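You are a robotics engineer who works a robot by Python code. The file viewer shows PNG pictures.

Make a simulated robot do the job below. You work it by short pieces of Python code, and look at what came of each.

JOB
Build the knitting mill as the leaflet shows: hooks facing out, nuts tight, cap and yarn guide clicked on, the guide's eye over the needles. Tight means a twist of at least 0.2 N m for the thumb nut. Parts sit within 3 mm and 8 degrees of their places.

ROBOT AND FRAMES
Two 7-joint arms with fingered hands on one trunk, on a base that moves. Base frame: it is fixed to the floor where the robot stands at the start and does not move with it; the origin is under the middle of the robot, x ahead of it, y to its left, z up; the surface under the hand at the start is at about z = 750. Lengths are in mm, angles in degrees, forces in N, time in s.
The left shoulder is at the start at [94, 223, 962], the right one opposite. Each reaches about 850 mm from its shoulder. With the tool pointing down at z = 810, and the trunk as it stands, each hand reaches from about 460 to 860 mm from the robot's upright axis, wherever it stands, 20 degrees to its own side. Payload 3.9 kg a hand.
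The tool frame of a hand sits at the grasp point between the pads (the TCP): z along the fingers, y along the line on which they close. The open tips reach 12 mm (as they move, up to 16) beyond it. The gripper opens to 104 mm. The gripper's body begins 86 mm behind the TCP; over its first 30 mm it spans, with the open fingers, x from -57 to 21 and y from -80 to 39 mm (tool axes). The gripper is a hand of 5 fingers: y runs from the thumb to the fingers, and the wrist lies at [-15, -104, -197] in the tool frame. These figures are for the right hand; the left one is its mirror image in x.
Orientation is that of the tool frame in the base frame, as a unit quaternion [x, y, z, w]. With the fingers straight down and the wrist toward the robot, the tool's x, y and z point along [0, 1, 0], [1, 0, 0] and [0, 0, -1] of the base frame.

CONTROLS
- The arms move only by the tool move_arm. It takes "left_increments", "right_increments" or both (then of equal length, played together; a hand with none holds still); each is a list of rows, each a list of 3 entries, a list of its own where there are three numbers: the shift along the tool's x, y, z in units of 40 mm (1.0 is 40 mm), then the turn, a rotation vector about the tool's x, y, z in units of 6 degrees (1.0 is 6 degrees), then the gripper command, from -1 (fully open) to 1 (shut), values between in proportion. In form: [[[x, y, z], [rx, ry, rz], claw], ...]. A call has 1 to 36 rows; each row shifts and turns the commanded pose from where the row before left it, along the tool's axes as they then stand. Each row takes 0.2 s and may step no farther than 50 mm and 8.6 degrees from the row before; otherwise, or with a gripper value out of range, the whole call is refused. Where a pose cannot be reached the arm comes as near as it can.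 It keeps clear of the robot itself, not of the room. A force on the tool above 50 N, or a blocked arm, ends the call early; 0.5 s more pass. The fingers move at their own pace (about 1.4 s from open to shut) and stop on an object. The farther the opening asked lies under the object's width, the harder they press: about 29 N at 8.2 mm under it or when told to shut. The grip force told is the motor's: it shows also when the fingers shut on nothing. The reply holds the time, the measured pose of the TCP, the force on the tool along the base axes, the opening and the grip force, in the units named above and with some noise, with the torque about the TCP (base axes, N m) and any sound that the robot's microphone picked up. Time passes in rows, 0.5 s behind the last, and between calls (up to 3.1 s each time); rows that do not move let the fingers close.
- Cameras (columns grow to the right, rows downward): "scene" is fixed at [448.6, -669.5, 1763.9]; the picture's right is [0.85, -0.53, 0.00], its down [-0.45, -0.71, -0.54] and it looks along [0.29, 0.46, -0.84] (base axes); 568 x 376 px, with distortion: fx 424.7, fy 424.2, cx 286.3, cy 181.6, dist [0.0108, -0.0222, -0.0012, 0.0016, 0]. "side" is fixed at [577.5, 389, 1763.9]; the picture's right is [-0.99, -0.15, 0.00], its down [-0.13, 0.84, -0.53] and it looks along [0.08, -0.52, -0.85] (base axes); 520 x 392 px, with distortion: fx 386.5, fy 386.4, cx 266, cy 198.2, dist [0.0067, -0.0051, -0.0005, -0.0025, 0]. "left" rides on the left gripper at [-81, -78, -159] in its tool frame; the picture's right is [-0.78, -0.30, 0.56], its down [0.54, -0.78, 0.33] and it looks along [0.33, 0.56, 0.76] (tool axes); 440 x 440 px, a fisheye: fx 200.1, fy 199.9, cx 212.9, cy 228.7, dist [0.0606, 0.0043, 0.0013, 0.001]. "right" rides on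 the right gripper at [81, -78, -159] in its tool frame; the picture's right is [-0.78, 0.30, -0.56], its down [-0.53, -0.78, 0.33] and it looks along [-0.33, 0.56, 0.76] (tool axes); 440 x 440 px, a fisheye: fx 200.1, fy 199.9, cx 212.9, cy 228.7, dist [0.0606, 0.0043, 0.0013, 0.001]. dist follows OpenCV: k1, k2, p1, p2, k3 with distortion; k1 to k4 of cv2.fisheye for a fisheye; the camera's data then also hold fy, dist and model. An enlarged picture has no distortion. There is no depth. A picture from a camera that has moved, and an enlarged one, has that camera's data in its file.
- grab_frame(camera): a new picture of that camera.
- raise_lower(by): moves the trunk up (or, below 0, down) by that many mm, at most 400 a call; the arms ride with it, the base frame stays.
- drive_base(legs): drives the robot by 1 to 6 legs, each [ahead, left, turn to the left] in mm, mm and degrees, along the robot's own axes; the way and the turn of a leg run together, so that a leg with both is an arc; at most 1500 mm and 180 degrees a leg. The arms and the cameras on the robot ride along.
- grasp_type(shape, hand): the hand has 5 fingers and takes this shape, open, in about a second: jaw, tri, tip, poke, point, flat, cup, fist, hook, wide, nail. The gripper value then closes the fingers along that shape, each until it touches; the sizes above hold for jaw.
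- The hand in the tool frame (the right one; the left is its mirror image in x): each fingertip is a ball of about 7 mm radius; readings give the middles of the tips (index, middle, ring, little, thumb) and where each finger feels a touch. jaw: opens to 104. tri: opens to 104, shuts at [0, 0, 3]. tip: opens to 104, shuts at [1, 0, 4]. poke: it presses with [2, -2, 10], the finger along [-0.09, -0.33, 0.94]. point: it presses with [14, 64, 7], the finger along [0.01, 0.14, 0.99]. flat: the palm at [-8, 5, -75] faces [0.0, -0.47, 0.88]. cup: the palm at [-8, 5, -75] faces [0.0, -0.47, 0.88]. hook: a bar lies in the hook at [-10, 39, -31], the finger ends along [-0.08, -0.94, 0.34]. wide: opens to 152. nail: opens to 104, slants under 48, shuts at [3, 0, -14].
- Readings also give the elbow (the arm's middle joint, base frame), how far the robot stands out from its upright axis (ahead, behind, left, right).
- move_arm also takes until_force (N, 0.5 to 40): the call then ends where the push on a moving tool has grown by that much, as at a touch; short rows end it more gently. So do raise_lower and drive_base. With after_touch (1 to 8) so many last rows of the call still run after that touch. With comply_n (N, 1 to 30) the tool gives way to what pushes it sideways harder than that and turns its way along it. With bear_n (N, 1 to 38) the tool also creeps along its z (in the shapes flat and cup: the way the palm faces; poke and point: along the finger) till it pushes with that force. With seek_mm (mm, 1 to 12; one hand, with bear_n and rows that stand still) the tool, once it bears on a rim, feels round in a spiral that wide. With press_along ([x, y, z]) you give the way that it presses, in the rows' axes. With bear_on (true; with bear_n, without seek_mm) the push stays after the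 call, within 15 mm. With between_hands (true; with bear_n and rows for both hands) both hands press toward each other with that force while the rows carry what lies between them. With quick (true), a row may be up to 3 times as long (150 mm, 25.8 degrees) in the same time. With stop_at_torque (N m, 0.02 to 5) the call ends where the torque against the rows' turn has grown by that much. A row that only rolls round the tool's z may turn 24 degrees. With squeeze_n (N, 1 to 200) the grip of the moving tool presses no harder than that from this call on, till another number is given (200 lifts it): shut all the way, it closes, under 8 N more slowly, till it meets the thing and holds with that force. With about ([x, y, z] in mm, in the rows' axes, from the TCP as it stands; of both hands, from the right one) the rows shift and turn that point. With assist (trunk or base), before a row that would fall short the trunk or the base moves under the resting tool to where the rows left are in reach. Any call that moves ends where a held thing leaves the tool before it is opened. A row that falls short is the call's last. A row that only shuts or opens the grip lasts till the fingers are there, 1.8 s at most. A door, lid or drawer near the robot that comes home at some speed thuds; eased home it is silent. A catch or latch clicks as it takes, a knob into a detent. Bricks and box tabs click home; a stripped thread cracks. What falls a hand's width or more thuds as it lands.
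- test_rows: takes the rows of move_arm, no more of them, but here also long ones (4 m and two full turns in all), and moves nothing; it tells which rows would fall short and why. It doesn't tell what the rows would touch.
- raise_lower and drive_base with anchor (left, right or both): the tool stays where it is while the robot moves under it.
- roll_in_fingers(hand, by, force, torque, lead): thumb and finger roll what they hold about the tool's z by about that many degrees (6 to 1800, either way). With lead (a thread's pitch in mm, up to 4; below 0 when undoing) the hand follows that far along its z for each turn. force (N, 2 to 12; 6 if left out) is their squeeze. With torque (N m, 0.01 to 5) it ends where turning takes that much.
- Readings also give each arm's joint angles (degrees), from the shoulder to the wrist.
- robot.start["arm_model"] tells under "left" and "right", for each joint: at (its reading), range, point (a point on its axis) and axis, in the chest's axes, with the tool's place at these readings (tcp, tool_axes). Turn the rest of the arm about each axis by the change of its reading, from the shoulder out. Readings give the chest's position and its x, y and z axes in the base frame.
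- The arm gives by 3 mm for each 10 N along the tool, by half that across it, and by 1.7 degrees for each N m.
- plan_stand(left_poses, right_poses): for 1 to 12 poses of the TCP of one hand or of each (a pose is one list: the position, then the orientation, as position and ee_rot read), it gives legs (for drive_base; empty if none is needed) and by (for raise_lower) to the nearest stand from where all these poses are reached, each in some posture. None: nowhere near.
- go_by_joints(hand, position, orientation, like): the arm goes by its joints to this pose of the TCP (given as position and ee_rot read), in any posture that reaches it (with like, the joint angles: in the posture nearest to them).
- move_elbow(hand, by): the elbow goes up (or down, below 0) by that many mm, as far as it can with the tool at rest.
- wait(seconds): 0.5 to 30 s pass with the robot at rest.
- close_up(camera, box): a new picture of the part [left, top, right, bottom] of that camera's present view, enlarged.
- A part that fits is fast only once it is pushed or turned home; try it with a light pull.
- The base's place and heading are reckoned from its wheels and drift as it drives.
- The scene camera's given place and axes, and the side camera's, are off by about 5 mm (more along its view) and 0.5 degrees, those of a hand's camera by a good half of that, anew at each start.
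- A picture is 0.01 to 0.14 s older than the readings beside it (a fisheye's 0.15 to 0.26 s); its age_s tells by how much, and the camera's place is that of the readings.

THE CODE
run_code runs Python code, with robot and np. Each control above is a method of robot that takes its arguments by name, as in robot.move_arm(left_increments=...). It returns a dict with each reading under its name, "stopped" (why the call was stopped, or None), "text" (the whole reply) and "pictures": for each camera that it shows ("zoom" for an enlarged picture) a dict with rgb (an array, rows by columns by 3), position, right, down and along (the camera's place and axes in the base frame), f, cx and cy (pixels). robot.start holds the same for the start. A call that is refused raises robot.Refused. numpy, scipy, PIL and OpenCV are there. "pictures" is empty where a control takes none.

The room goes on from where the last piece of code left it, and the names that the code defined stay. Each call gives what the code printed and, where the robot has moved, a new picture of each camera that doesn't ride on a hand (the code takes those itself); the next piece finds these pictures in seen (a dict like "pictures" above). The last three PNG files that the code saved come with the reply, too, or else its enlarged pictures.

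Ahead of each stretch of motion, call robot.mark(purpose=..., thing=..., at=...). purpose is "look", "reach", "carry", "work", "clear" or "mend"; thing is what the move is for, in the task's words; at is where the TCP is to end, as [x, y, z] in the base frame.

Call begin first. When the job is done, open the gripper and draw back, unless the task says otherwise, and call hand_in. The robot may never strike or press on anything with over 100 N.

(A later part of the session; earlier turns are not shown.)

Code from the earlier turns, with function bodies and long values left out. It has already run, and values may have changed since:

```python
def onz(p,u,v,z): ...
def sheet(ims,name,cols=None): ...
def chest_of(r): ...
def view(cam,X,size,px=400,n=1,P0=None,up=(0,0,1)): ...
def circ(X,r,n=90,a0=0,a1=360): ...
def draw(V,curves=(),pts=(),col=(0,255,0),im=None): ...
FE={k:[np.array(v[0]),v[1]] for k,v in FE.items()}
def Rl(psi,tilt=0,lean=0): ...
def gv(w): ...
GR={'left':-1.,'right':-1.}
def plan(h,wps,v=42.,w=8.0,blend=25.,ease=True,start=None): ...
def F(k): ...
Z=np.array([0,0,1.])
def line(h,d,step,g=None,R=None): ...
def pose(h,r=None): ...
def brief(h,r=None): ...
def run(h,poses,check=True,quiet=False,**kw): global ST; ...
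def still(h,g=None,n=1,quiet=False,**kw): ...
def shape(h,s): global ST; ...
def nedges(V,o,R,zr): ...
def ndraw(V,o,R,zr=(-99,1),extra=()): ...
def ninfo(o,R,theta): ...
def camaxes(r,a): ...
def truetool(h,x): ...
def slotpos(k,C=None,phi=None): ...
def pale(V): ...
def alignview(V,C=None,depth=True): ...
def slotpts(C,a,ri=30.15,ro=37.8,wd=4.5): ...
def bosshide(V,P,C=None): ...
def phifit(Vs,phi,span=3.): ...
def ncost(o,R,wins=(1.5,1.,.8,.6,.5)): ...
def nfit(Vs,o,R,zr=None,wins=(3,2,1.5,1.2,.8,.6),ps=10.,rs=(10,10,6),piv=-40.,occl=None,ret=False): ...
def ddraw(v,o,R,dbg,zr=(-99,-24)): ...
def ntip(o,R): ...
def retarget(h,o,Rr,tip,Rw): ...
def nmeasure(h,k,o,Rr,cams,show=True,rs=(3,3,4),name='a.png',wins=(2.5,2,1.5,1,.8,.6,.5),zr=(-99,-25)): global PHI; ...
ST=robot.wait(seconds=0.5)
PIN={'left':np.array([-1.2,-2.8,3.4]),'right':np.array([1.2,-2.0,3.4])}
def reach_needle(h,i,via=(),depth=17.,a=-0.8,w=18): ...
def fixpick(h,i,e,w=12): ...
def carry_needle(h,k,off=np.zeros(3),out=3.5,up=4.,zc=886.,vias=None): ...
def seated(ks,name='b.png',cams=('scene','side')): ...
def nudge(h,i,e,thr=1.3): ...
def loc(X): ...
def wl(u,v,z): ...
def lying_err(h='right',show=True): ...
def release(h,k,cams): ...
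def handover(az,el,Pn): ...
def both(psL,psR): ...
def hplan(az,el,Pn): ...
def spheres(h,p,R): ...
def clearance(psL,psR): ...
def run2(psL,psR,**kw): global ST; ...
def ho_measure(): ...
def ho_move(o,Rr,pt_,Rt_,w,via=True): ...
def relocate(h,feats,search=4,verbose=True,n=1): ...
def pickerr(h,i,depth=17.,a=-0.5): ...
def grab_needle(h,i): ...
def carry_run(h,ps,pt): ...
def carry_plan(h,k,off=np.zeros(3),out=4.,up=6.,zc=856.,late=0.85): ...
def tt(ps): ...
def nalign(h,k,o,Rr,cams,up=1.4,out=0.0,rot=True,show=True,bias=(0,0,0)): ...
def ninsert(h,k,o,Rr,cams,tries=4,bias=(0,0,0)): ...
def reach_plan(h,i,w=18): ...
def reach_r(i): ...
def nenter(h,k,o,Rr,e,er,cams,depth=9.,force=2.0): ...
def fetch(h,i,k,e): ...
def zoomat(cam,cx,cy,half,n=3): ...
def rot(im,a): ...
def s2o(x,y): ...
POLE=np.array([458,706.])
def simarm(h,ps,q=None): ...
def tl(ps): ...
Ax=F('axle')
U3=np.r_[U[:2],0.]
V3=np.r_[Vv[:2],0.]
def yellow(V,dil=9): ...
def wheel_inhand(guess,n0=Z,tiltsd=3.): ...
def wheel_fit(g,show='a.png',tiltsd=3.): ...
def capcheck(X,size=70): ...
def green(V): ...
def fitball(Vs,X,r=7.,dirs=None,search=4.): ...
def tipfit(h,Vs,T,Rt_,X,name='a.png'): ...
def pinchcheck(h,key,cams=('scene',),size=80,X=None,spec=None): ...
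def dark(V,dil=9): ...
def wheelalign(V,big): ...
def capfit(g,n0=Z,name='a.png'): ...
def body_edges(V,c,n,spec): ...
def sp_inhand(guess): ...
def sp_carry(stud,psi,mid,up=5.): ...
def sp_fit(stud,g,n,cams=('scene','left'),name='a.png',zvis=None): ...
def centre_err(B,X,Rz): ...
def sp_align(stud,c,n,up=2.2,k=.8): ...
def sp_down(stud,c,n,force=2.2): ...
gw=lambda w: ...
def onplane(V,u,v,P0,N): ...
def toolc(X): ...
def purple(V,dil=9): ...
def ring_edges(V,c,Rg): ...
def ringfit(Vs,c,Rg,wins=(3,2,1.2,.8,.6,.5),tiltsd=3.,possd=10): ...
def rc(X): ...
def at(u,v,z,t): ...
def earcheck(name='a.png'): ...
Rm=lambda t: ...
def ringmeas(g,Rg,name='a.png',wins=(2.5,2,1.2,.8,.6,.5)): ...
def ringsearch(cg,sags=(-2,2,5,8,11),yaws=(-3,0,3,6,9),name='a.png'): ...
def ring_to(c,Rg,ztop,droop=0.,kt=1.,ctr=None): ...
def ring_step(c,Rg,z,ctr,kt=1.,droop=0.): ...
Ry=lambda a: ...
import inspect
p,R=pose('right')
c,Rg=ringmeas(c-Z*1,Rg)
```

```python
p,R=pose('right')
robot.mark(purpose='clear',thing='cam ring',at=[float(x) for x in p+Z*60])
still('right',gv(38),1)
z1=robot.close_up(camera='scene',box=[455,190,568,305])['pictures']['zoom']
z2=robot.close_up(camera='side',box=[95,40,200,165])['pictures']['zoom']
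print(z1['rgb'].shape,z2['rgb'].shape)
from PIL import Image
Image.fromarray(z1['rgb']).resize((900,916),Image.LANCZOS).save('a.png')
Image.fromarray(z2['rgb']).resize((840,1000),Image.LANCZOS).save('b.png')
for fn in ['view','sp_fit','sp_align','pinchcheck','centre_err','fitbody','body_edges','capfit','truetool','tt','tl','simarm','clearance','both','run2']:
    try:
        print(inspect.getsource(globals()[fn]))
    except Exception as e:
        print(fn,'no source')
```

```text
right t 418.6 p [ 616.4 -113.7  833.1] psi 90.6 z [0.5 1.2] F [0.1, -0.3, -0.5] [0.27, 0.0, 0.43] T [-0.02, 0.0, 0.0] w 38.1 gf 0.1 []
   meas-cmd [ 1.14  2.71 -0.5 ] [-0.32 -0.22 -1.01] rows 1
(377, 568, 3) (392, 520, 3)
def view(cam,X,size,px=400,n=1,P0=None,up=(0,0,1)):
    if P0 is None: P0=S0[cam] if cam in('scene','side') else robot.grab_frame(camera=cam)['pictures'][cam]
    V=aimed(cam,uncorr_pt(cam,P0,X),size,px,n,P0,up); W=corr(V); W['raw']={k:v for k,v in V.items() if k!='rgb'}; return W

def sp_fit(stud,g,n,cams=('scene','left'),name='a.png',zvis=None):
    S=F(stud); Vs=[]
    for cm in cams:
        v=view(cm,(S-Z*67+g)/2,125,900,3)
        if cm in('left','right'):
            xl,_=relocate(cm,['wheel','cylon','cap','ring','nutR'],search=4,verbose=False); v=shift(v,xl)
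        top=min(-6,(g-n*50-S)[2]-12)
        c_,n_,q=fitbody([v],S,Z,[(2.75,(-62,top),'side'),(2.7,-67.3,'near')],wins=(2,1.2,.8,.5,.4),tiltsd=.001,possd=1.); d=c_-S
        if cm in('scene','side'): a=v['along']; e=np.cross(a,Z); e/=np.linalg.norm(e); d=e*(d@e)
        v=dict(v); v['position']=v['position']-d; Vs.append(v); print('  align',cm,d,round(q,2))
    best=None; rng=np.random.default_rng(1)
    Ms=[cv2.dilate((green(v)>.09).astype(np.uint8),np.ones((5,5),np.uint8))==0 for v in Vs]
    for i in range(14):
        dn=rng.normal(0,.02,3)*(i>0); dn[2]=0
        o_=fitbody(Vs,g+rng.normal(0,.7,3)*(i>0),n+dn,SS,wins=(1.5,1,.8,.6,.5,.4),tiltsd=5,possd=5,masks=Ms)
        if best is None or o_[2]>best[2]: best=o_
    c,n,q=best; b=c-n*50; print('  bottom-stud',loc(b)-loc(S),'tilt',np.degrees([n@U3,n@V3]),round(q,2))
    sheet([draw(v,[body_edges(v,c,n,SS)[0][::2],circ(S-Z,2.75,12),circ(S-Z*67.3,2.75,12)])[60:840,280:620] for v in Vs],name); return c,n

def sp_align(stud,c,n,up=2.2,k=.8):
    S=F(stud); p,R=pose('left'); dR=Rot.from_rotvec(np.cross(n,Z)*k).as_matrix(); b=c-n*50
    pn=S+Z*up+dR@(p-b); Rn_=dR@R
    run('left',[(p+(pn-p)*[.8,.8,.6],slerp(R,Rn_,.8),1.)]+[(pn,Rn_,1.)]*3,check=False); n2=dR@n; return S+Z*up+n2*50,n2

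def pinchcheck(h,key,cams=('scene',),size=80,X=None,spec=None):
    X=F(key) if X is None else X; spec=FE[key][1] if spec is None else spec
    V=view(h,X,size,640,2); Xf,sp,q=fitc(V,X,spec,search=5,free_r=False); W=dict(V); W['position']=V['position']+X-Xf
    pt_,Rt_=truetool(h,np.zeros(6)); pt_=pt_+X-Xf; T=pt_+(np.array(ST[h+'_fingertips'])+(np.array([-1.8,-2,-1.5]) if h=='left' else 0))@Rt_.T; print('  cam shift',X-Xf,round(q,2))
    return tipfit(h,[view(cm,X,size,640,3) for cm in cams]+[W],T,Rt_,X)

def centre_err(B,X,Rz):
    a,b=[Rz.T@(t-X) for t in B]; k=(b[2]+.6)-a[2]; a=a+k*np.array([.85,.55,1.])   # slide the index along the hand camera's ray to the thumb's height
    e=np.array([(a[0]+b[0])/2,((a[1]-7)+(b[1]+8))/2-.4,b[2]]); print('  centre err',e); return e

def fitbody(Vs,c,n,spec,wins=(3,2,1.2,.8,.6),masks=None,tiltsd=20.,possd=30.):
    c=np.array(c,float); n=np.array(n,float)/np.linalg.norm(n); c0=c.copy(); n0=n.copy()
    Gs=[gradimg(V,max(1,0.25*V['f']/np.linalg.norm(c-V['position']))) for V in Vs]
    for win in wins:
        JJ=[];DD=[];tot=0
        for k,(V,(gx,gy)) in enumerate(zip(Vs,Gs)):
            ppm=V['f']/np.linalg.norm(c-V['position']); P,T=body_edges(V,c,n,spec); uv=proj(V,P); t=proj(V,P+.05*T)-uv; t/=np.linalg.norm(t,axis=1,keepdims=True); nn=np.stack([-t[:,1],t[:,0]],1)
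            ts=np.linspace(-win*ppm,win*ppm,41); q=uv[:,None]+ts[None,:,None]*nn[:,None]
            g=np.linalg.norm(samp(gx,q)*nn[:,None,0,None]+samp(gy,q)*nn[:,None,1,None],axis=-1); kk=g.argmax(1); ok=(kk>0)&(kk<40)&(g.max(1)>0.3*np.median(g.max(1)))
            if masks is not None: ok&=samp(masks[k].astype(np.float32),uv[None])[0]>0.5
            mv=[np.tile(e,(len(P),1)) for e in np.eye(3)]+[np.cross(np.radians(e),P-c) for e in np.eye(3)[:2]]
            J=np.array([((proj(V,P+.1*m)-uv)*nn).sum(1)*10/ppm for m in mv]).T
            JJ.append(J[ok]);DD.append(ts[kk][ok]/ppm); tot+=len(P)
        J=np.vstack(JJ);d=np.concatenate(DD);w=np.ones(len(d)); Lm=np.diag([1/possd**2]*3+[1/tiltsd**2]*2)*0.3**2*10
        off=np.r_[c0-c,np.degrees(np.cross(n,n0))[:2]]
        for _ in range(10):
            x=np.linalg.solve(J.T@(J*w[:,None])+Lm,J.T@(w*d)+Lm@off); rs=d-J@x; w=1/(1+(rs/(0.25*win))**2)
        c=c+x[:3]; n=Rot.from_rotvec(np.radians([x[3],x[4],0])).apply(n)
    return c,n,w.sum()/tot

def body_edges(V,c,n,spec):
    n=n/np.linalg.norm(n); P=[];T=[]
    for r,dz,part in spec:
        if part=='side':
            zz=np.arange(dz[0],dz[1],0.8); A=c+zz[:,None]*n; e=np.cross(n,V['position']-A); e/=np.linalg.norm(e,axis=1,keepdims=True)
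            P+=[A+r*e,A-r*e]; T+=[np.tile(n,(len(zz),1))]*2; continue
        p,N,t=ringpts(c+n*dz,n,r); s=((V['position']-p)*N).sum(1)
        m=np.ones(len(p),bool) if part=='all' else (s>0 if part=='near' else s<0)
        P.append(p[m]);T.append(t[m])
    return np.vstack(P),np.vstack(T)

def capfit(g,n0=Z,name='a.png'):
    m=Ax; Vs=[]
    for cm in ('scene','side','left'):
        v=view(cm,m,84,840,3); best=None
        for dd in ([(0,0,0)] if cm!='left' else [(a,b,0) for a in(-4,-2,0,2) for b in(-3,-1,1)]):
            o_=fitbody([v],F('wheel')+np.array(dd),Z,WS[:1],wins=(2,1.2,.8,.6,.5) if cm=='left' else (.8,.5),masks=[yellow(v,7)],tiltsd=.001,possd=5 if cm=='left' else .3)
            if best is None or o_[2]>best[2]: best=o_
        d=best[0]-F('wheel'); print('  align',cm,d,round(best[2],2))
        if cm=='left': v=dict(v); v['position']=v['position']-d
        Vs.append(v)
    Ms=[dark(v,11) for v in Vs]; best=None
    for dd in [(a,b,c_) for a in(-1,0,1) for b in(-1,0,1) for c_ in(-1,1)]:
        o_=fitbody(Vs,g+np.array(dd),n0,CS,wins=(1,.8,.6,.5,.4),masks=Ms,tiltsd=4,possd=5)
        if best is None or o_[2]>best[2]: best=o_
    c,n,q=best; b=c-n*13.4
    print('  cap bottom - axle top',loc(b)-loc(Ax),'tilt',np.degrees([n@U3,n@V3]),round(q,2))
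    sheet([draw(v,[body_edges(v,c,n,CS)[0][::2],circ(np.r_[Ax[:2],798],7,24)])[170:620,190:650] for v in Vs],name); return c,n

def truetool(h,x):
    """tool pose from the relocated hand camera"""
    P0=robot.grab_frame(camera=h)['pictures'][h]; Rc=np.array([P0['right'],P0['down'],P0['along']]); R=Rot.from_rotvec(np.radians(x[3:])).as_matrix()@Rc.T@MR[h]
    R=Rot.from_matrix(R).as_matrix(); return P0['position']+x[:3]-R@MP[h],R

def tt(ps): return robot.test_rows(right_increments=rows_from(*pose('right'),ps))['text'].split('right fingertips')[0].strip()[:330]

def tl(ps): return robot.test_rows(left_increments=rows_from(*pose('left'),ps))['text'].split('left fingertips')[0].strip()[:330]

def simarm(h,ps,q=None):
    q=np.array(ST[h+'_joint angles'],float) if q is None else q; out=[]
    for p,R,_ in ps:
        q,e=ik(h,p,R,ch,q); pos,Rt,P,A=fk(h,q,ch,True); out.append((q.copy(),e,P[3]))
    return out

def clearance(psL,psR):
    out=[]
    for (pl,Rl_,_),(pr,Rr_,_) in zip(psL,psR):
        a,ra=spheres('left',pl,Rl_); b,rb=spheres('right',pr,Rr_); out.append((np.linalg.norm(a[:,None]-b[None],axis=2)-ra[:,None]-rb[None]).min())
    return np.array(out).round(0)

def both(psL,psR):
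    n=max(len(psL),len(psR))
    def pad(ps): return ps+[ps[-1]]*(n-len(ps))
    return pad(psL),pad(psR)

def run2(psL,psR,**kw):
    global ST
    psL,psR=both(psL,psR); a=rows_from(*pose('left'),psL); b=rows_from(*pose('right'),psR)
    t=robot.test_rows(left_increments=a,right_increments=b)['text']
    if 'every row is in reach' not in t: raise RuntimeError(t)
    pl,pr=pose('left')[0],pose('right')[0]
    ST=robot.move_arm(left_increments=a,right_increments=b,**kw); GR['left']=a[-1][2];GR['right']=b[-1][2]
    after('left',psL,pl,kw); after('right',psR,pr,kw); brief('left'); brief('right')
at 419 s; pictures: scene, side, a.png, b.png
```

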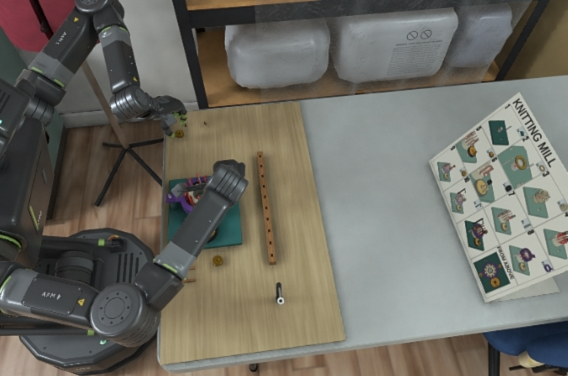

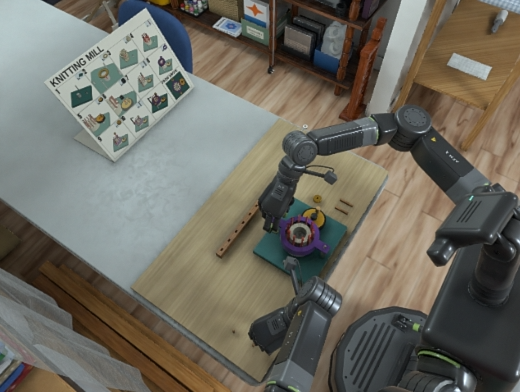

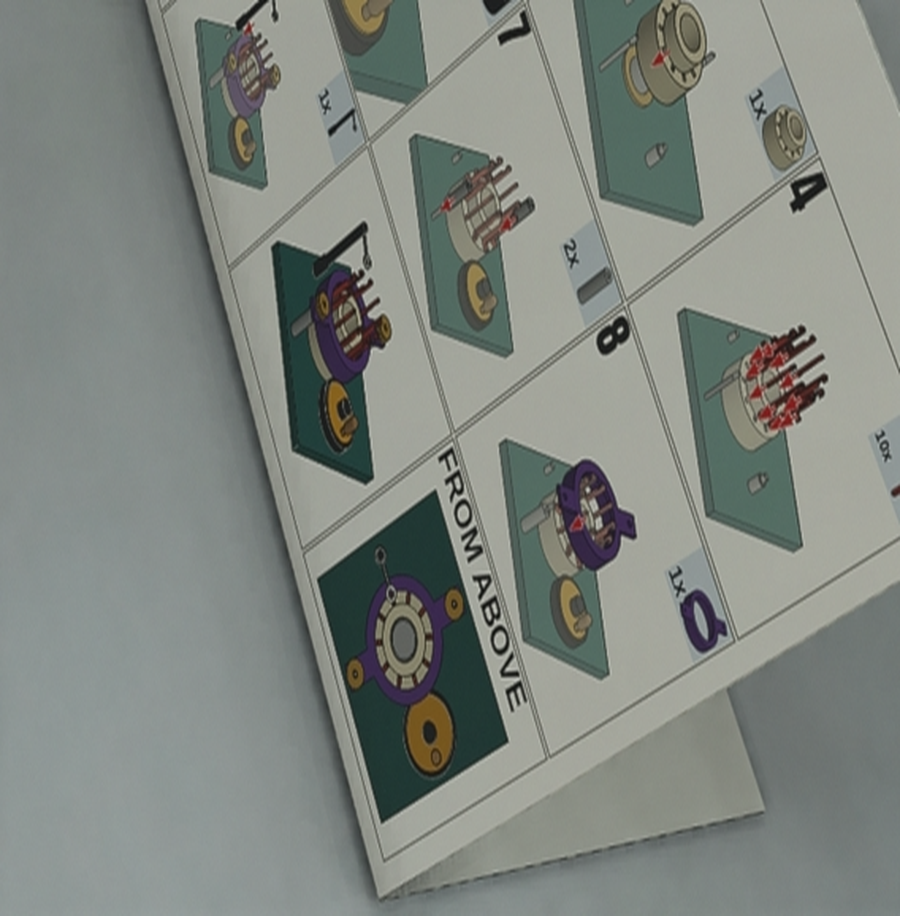

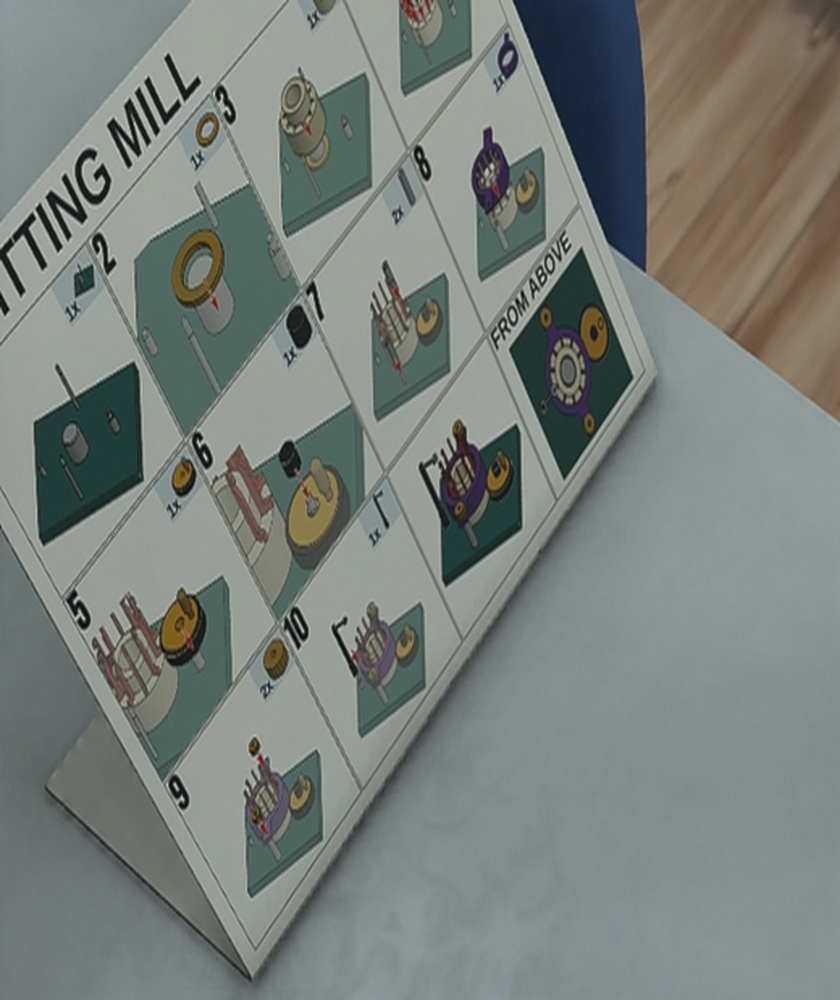

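```python
print(FE['nutL'],FE['nutR'],FE['stud1'],FE['pin'],FE['gtop'],FE['eye'])
Vs=[view('scene',F('nutR')-Z*7,50,500,4),view('side',F('nutR')-Z*7,50,500,4),view('left',F('nutL')-Z*7,70,500,3),view('scene',F('nutL')-Z*7,50,500,4),view('scene',F('stud2')-Z*5,40,500,4),view('side',F('stud2')-Z*5,40,500,4)]
sheet([v['rgb'] for v in Vs],'a.png',3)
print(loc(Ax),PIN)
```

```text
[array([603.63, 176.77, 774.56]), [(3.4, 0, 'all')]] [array([ 515.05, -242.99,  774.37]), [(3.4, 0, 'all')]] [array([ 624.58, -117.66,  845.32]), [(3, -1, 'far')]] [array([586.86, -17.76, 794.12]), [(4, -1.2, 'far')]] [array([ 594.71, -405.61,  871.2 ]), [(5.9, -1, 'far')]] [array([ 580.4 , -436.75,  868.76]), [(7, 0, 'far'), (3.7, 0, 'near')]]
[509.23 -80.23 807.28] {'left': array([-1.2, -2.8,  3.4]), 'right': array([ 1. , -0.4,  3.6])}
at 419 s; pictures: a.png
```

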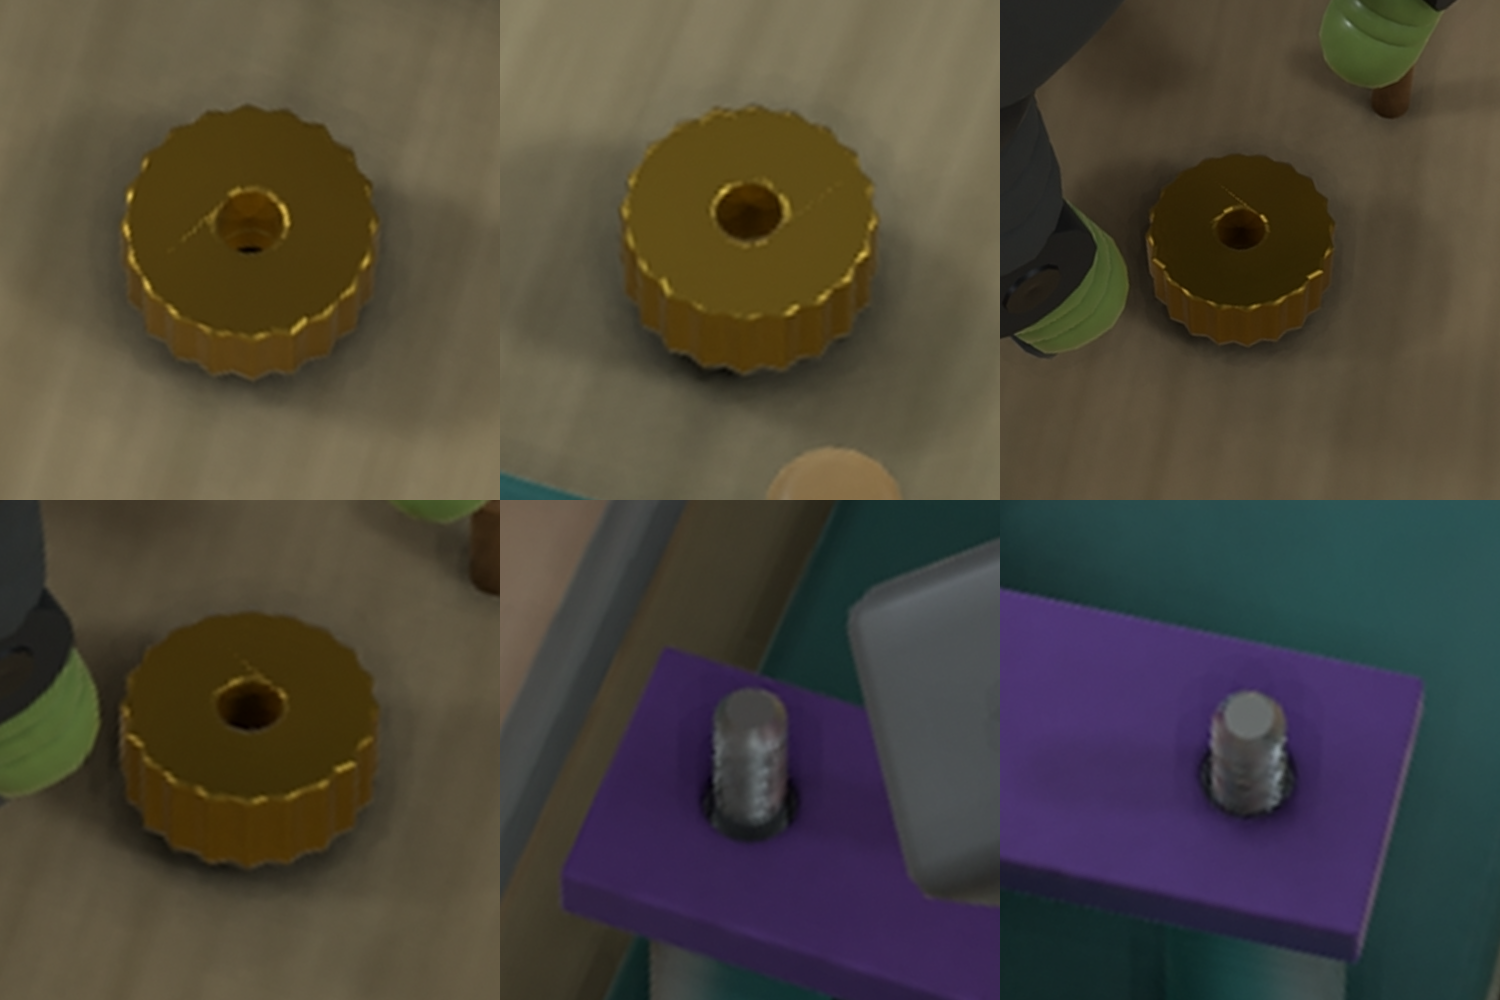

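```python
Vs=[view('scene',F('nutL')-Z*7,160,800,4),view('left',F('nutL')-Z*7,200,800,3),view('side',F('nutL')-Z*7,160,800,3),view('right',F('stud1')-Z*7,160,800,2)]
sheet([v['rgb'] for v in Vs],'a.png',2)
print(list(FE.keys()))
```

```text
['washer', 'cyltop', 'wheel', 'hub', 'ring', 'sp1', 'sp2', 'nutR', 'nutL', 'cap', 'stud1', 'stud2', 'axle', 'pin', 'rh1', 'rh2', 'eye', 'gtop', 'washer_on', 'cylon', 'wheel_old']
at 419 s; pictures: a.png
```

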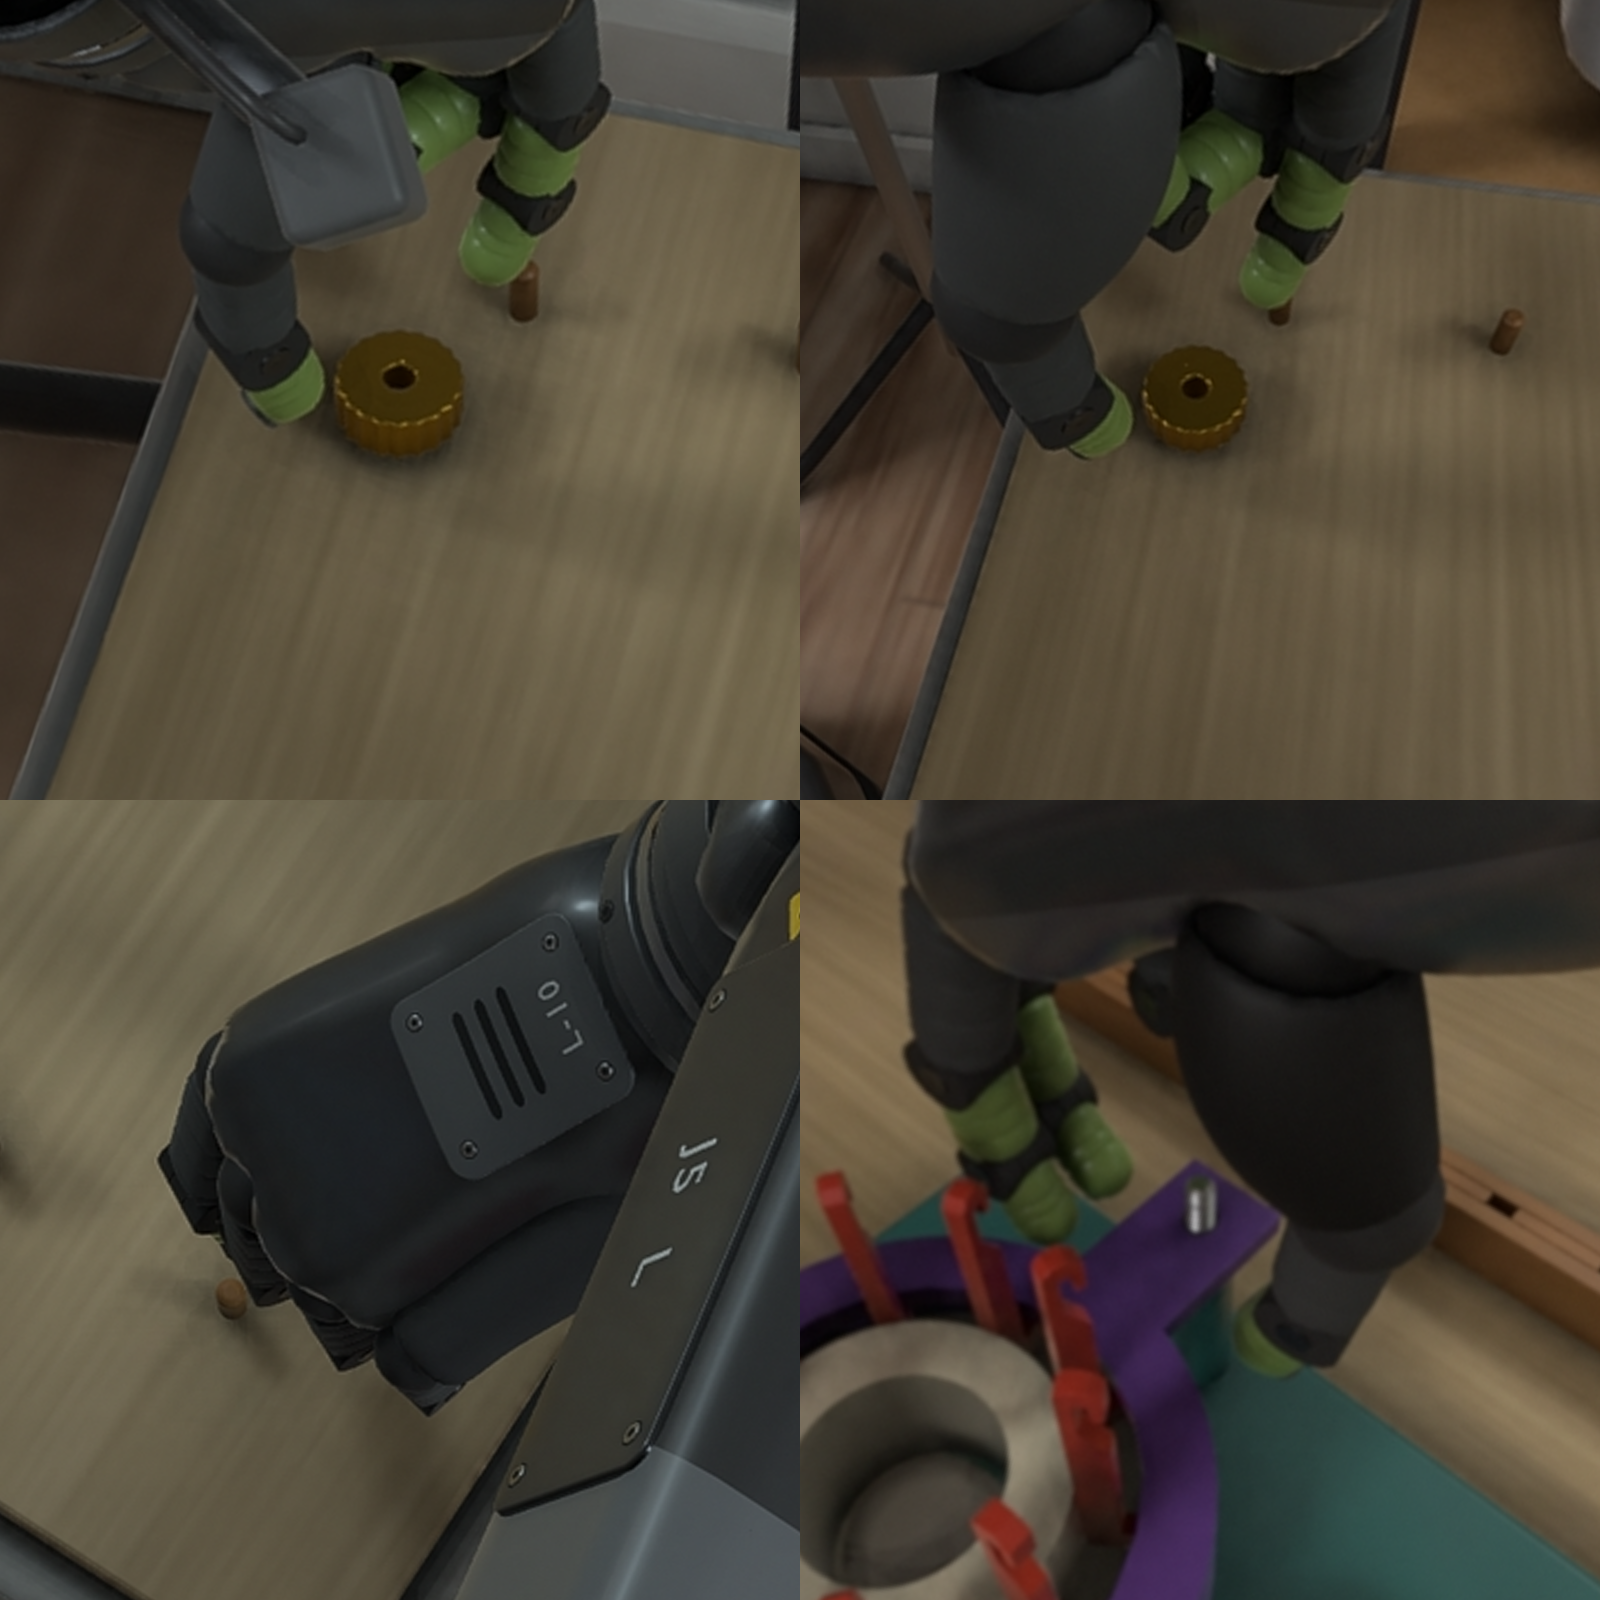

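```python
b1=onz(Vs[0],523,312,760.2); b2=onz(Vs[1],1280-800,316,760.2); b3=onz(Vs[2],232,1308-800,760.2)
print(loc(b1)-loc(F('nutL')),loc(b2)-loc(F('nutL')),loc(b3)-loc(F('nutL')))
for z in (772,775,778,780): print(z,loc(onz(Vs[0],524,268,z))-loc(F('nutL')),loc(onz(Vs[2],230,1290-800,z))-loc(F('nutL')))
print(loc(onz(Vs[1],1502-800,347,760.2))-loc(F('nutL')))
V2=[view('scene',b1+Z*8,50,600,4),view('side',b1+Z*8,50,600,4),view('left',b1+Z*8,70,600,3)]
sheet([draw(v,[circ(b1,3,16),circ(b1+Z*17,3,16)]) for v in V2],'a.png',3)
```

```text
[ 17.07  35.2  -14.36] [ 16.65  34.9  -14.36] [ 17.01  35.58 -14.36]
772 [16.74 36.62 -2.56] [17.81 34.45 -2.56]
775 [17.32 33.99  0.44] [17.42 34.89  0.44]
778 [17.9  31.36  3.44] [17.03 35.33  3.44]
780 [18.29 29.61  5.44] [16.76 35.62  5.44]
[ 76.86  34.22 -14.36]
at 419 s; pictures: a.png
```

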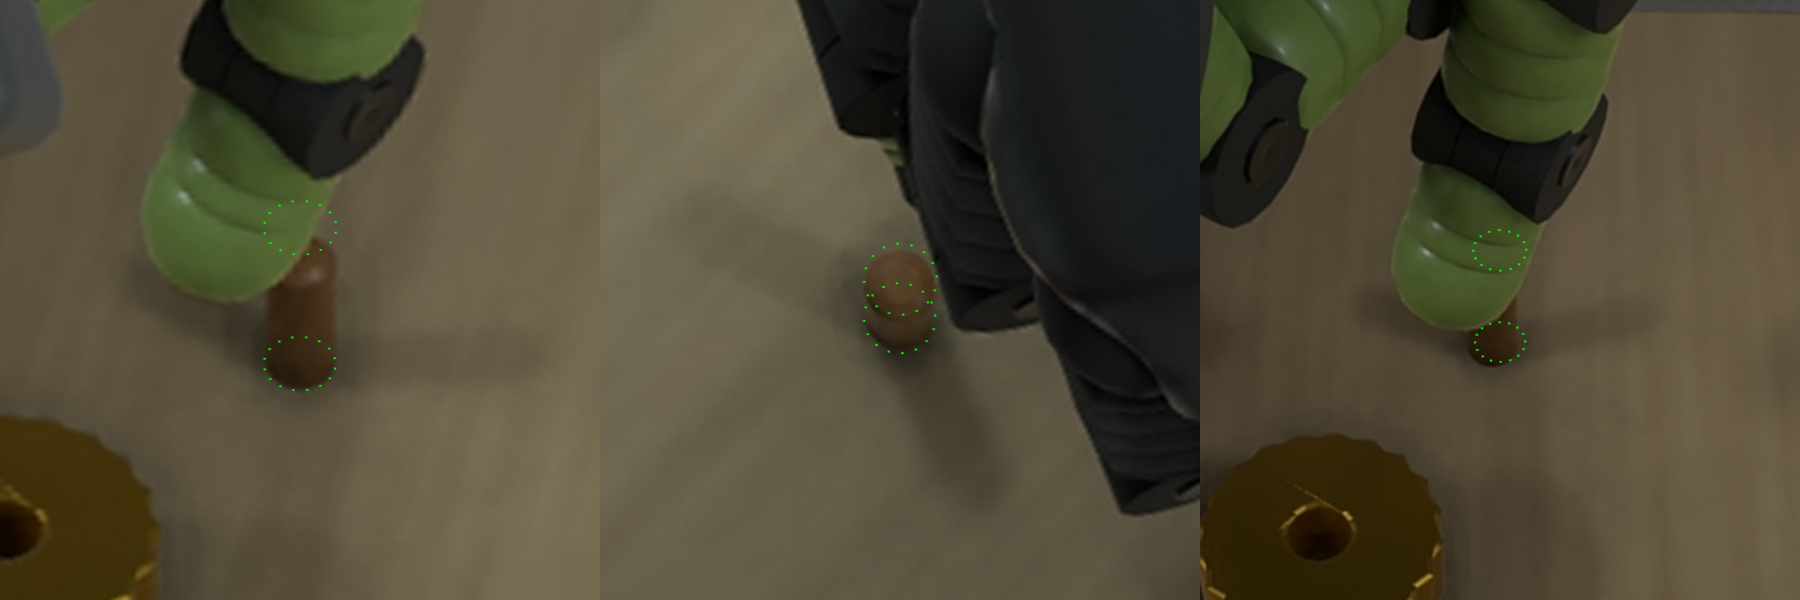

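```python
PEG=b1.copy()
ch=chest_of(ST)
pL,RL=pose('left'); pR,RR=pose('right')
for psi in (44,47,50,80,90):
    R=Rl(psi); tgt=F('nutL')-Z*5-R@PIN['left']
    ps=plan('left',[(tgt+Z*16,R,gv(33)),(tgt,R,None)],v=20)
    o=simarm('left',ps); print(psi,tl(ps)[:120],'elbow-pole',np.round([np.linalg.norm(e[2][:2]-POLE[:2]) for e in o][-1]),np.round(o[-1][0]))
for psi in (40,50,60):
    R=Rl(psi); tgt=F('nutR')-Z*5-R@PIN['right']
    ps=plan('right',[(pR+Z*60,RR,None),(tgt+Z*100,R,None),(tgt,R,None)])
    print(psi,tt(ps)[:200])
for psi in (-45,-55,-65):
    R0=Rl(48); t0=F('nutL')-Z*5-R0@PIN['left']; R=Rl(psi); tgt=F('stud2')+Z*9-R@PIN['left']
    ps=plan('left',[(t0+Z*60,R0,None),(0.5*(t0+tgt)*[1,1,0]+Z*900-U3*15,Rl(20),None),(tgt+Z*45-U3*5,R,None),(tgt-Z*11,R,None)])
    o=simarm('left',ps); print(psi,len(ps),tl(ps)[:200],'elbow-pole',np.round([np.linalg.norm(e[2][:2]-POLE[:2]) for e in o]),np.round(o[-1][0]))
print([ (j['range']) for j in robot.start['arm_model']['left']['joints']] if 'joints' in robot.start['arm_model']['left'] else robot.start['arm_model']['left'])
```

```text
44 every row is in reach elbow-pole 277.0 [ 137.   54. -121.  138.   66.  -95.  126.]
47 every row is in reach elbow-pole 283.0 [ 136.   53. -121.  138.   68.  -96.  129.]
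50 every row is in reach elbow-pole 290.0 [ 136.   52. -120.  137.   69.  -98.  132.]
80 every row is in reach elbow-pole 338.0 [ 133.   44. -118.  127.   86. -106.  158.]
90 every row is in reach elbow-pole 349.0 [ 133.   42. -118.  123.   91. -108.  165.]
40 every row is in reach
50 every row is in reach
60 every row is in reach
-45 15 every row is in reach elbow-pole [277. 287. 308. 328. 346. 350. 353. 356. 361. 366. 372. 380. 389. 397. 402.] [130.  33. -96. 126.  79. -60.  57.]
-55 16 every row is in reach elbow-pole [276. 287. 309. 330. 347. 347. 348. 349. 352. 355. 360. 366. 374. 384. 391. 395.] [128.  35. -95. 124.  84. -57.  42.]
-65 17 every row is in reach elbow-pole [276. 288. 310. 332. 347. 345. 344. 344. 344. 346. 349. 354. 362. 371. 383. 389. 392.] [125.  36. -93. 122.  91. -54.  26.]
{'at': [122.04, 39.34, -51.77, 99.37, 75.55, -115.32, 51.06], 'range': [[-66.0, 170.0], [-23.0, 147.0], [-147.0, 147.0], [2.0, 144.0], [-164.0, 164.0], [-115.0, 115.0], [-172.0, 172.0]], 'point': [[37.4, 153.7, 0.1], [37.4, 223.2, 0.1], [101.8, 285.5, 40.5], [253.7, 418.8, 150.8], [265.4, 361.3, 230.3], [262.1, 216.9, 376.6], [306.8, 216.9, 344.6]], 'axis': [[-0.0001, -1.0, 0.0002], [-0.5327, 0.0002, 0.8463], [-0.6546, -0.6339, -0.4118], [0.7504, -0.4788, -0.4558], [0.016, 0.7025, -0.7115], [-0.4527, -0.6294, -0.6316], [-0.8127, -0.0001, 0.5827]], 'slides': [False, False, False, False, False, False, False], 'tcp': [420.6, 201.9, 219.5], 'tool_axes': [[-0.0008, 1.0, -0.0009], [0.9544, 0.001, 0.2984], [0.2984, -0.0006, -0.9544]]}
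at 419 s; pictures: scene, side
```

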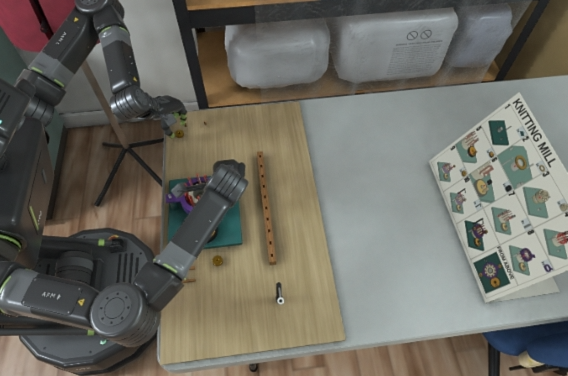

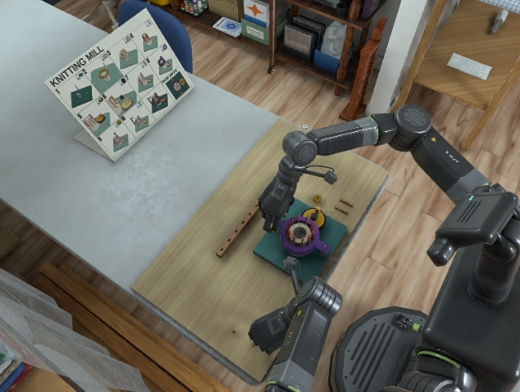

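```python
pL,RL=pose('left'); pR,RR=pose('right')
RnR=Rl(48); tR=F('nutR')-Z*5-RnR@PIN['right']
RnL=Rl(46); tL=F('nutL')-Z*5-RnL@PIN['left']
robot.mark(purpose='reach',thing='thumb nuts',at=[float(x) for x in tL+Z*11])
psR=plan('right',[(pR+Z*28+U3*2,RR,None),(pR+Z*62+U3*8-V3*10,RR,gv(50)),(tR+Z*85,RnR,gv(70))],v=34)
psL=plan('left',[(tL+Z*19,RnL,gv(33)),(tL+Z*12,RnL,None)],v=6,w=3,blend=4)
print(len(psR),len(psL))
run2(psL,psR)
shape('right','tip')
brief('right')
```

```text
9 5
left t 421.5 p [605.1 178.1 785.4] psi 46.5 z [ 0.1 -0.1] F [0.4, 0.5, 0.0]  T [0.05, 0.02, -0.01] w 32.5 gf 0.1 []
right t 421.5 p [ 515.3 -239.7  857.1] psi 47.1 z [ 0.2 -0.4] F [-0.5, 0.0, -0.5]  T [-0.01, 0.02, -0.01] w 71.9 gf 0.1 []
right t 422.4 p [ 515.3 -239.6  857. ] psi 47.3 z [ 0.2 -0.3] F [-0.4, 0.5, -0.3]  T [0.01, 0.01, 0.0] w 97.4 gf 0.1 []
at 422 s; pictures: scene, side
```

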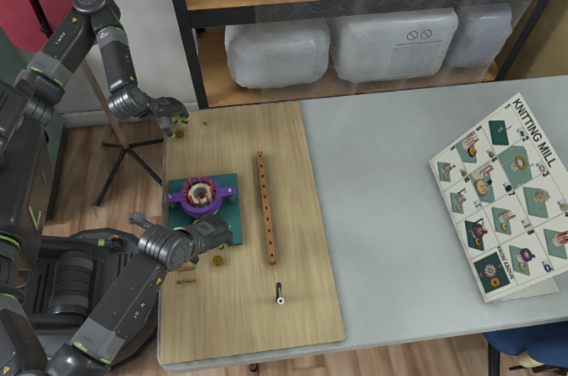

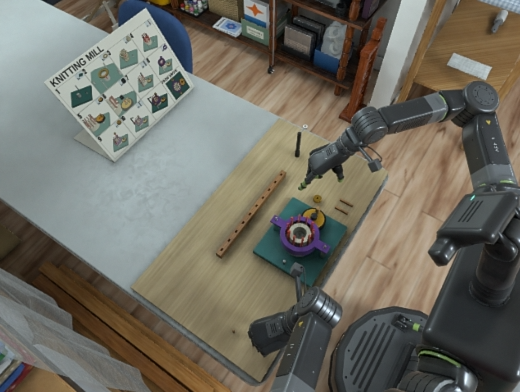

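```python
c,Rg=ringmeas(c,Rg,name='b.png')
RINGC,RINGR=c.copy(),Rg.copy()
B=pinchcheck('left','nutL',cams=('scene',),size=80)
e=centre_err(B,F('nutL'),RnL)
Vs=[view(cm,F(k)-Z*4,36,450,4) for k in('stud1','stud2') for cm in('scene','side')]
sheet([draw(v,[circ(F(k)-Z,2.9,14),circ(F(k)-Z*11.2,2.9,14)]) for v,k in zip(Vs,('stud1','stud1','stud2','stud2'))],'c.png',4)
```

```text
centre [  0.34  -0.27 -11.09] z 834.2 rot(u,v,z) [-0.01  0.08  0.31] h1 [  0.33   0.14 -16.18] h2 [  0.34  -0.67 -15.99] 430 [427, 416]
  cam shift [1.65 1.97 0.  ] 0.43
  tip 0 [ 1.1  23.98 -8.47] vs model [0.29 0.33 1.47] 0.05
  tip 4 [  1.47 -23.61  -9.43] vs model [0.96 0.74 0.97] 0.045
  centre err [ 1.13  0.18 -9.43]
at 423 s; pictures: b.png, a.png, c.png
```

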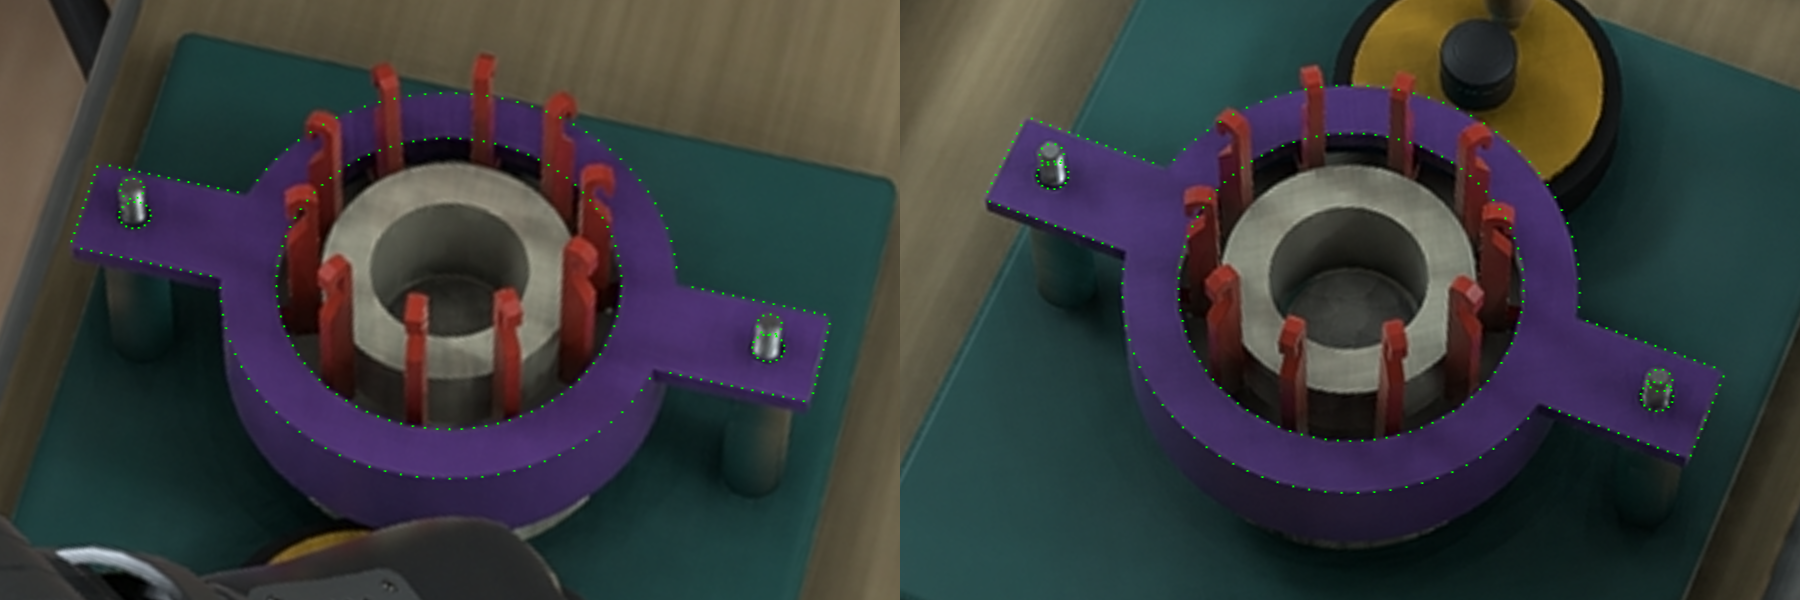

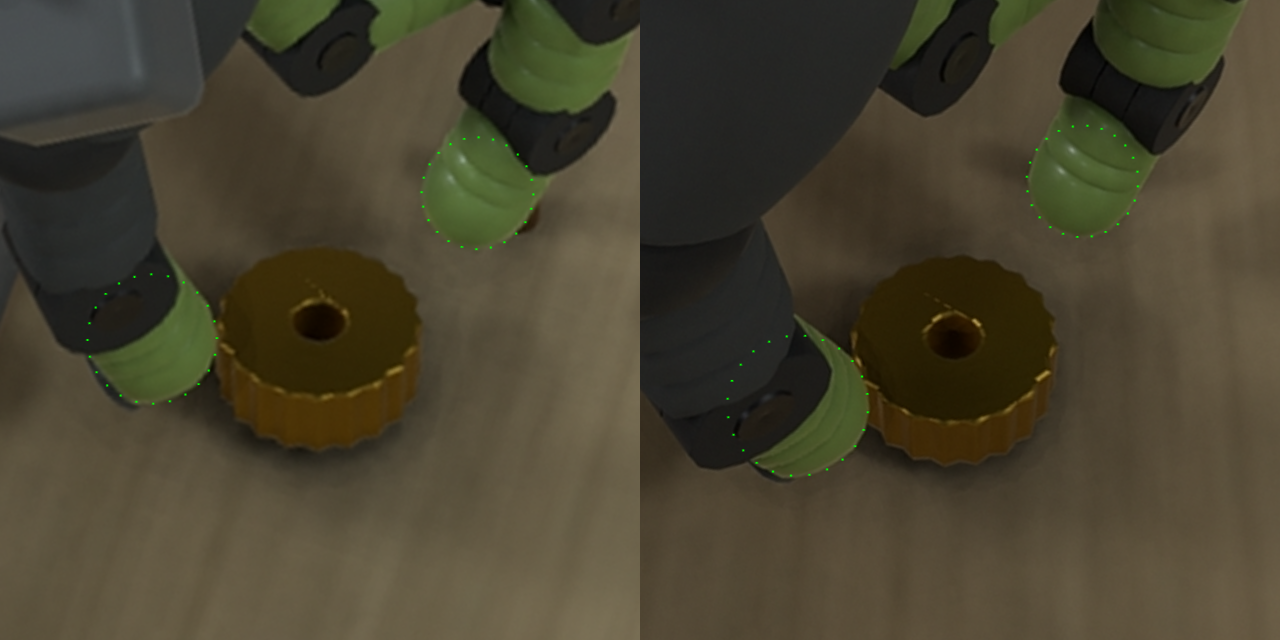

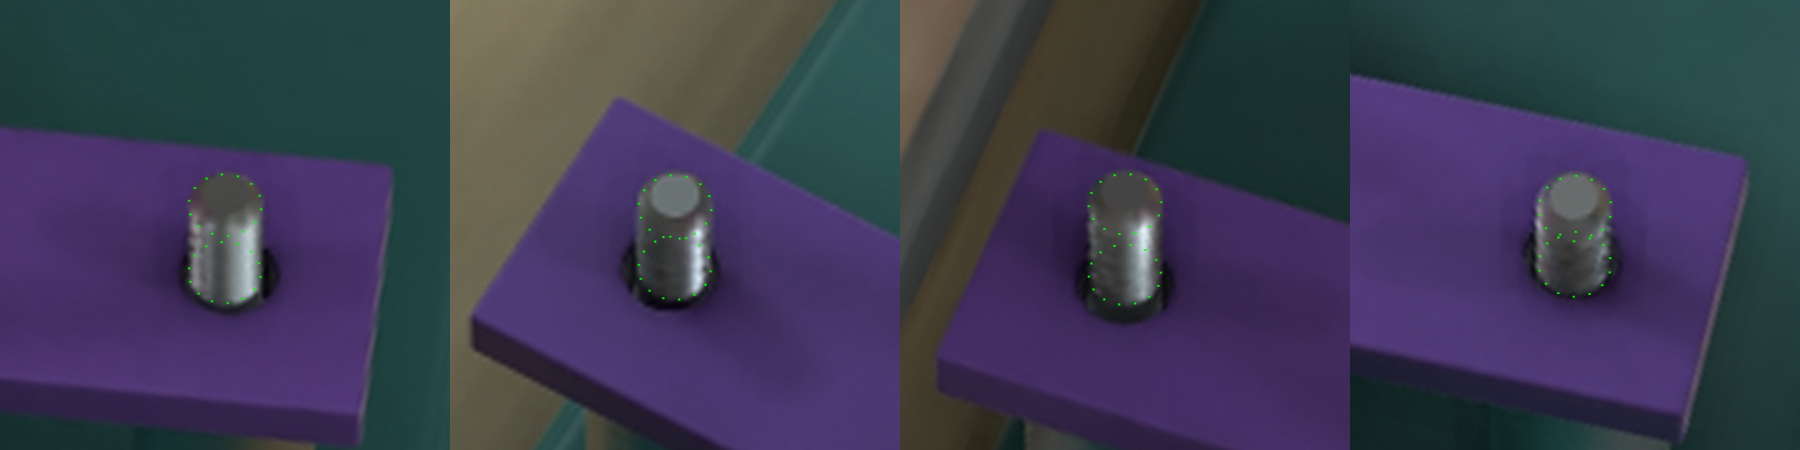

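```python
pL,RL=pose('left'); pR,RR=pose('right')
tL2=pL-RnL[:,0]*1.5-RnL[:,1]*0.5-Z*13
robot.mark(purpose='reach',thing='thumb nuts',at=[float(x) for x in tL2])
psL=[(pL+(tL2-pL)*np.array([min(1,1.6*t),min(1,1.6*t),t]),RL,GR['left']) for t in (0.1,.25,.42,.6,.76,.88,.96,1,1,1)]
psR=plan('right',[(tR+Z*50,RnR,gv(52)),(tR+Z*13,RnR,gv(35))],v=12,blend=12)
psR=psR+[psR[-1]]*2
print(len(psL),len(psR))
run2(psL,psR)
B=pinchcheck('left','nutL',cams=('scene',),size=80)
e=centre_err(B,F('nutL'),RnL)
import shutil; shutil.copy('a.png','b.png')
B2=pinchcheck('right','nutR',cams=('side',),size=80)
```

```text
10 10
left t 424.9 p [604.9 175.1 771.7] psi 46.5 z [ 0.1 -0.1] F [0.5, -0.4, -0.4] [-0.11, 0.41, -0.05] T [-0.02, -0.04, -0.02] w 32.5 gf 0.0 []
right t 424.9 p [ 514.5 -239.5  785.2] psi 47.3 z [ 0.3 -0.2] F [-0.9, 0.5, 0.1] [-0.29, 0.13, 0.01] T [-0.02, -0.01, 0.01] w 34.9 gf 0.1 []
  cam shift [0.89 1.51 0.  ] 0.49
  tip 0 [-1.45 23.42  4.65] vs model [0.18 1.07 1.39] 0.05
  tip 4 [ -0.26 -23.76   4.91] vs model [1.66 1.89 2.05] 0.05
  centre err [-0.49  0.18  4.91]
  cam shift [ 1.1  -0.22  0.  ] 0.48
  tip 0 [ 3.28 25.33 -6.96] vs model [ 0.76 -1.47  0.21] 0.05
  tip 4 [  4.61 -22.99 -11.42] vs model [ 2.09 -0.1  -3.29] 0.042
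at 425 s; pictures: scene, side, b.png, a.png
```

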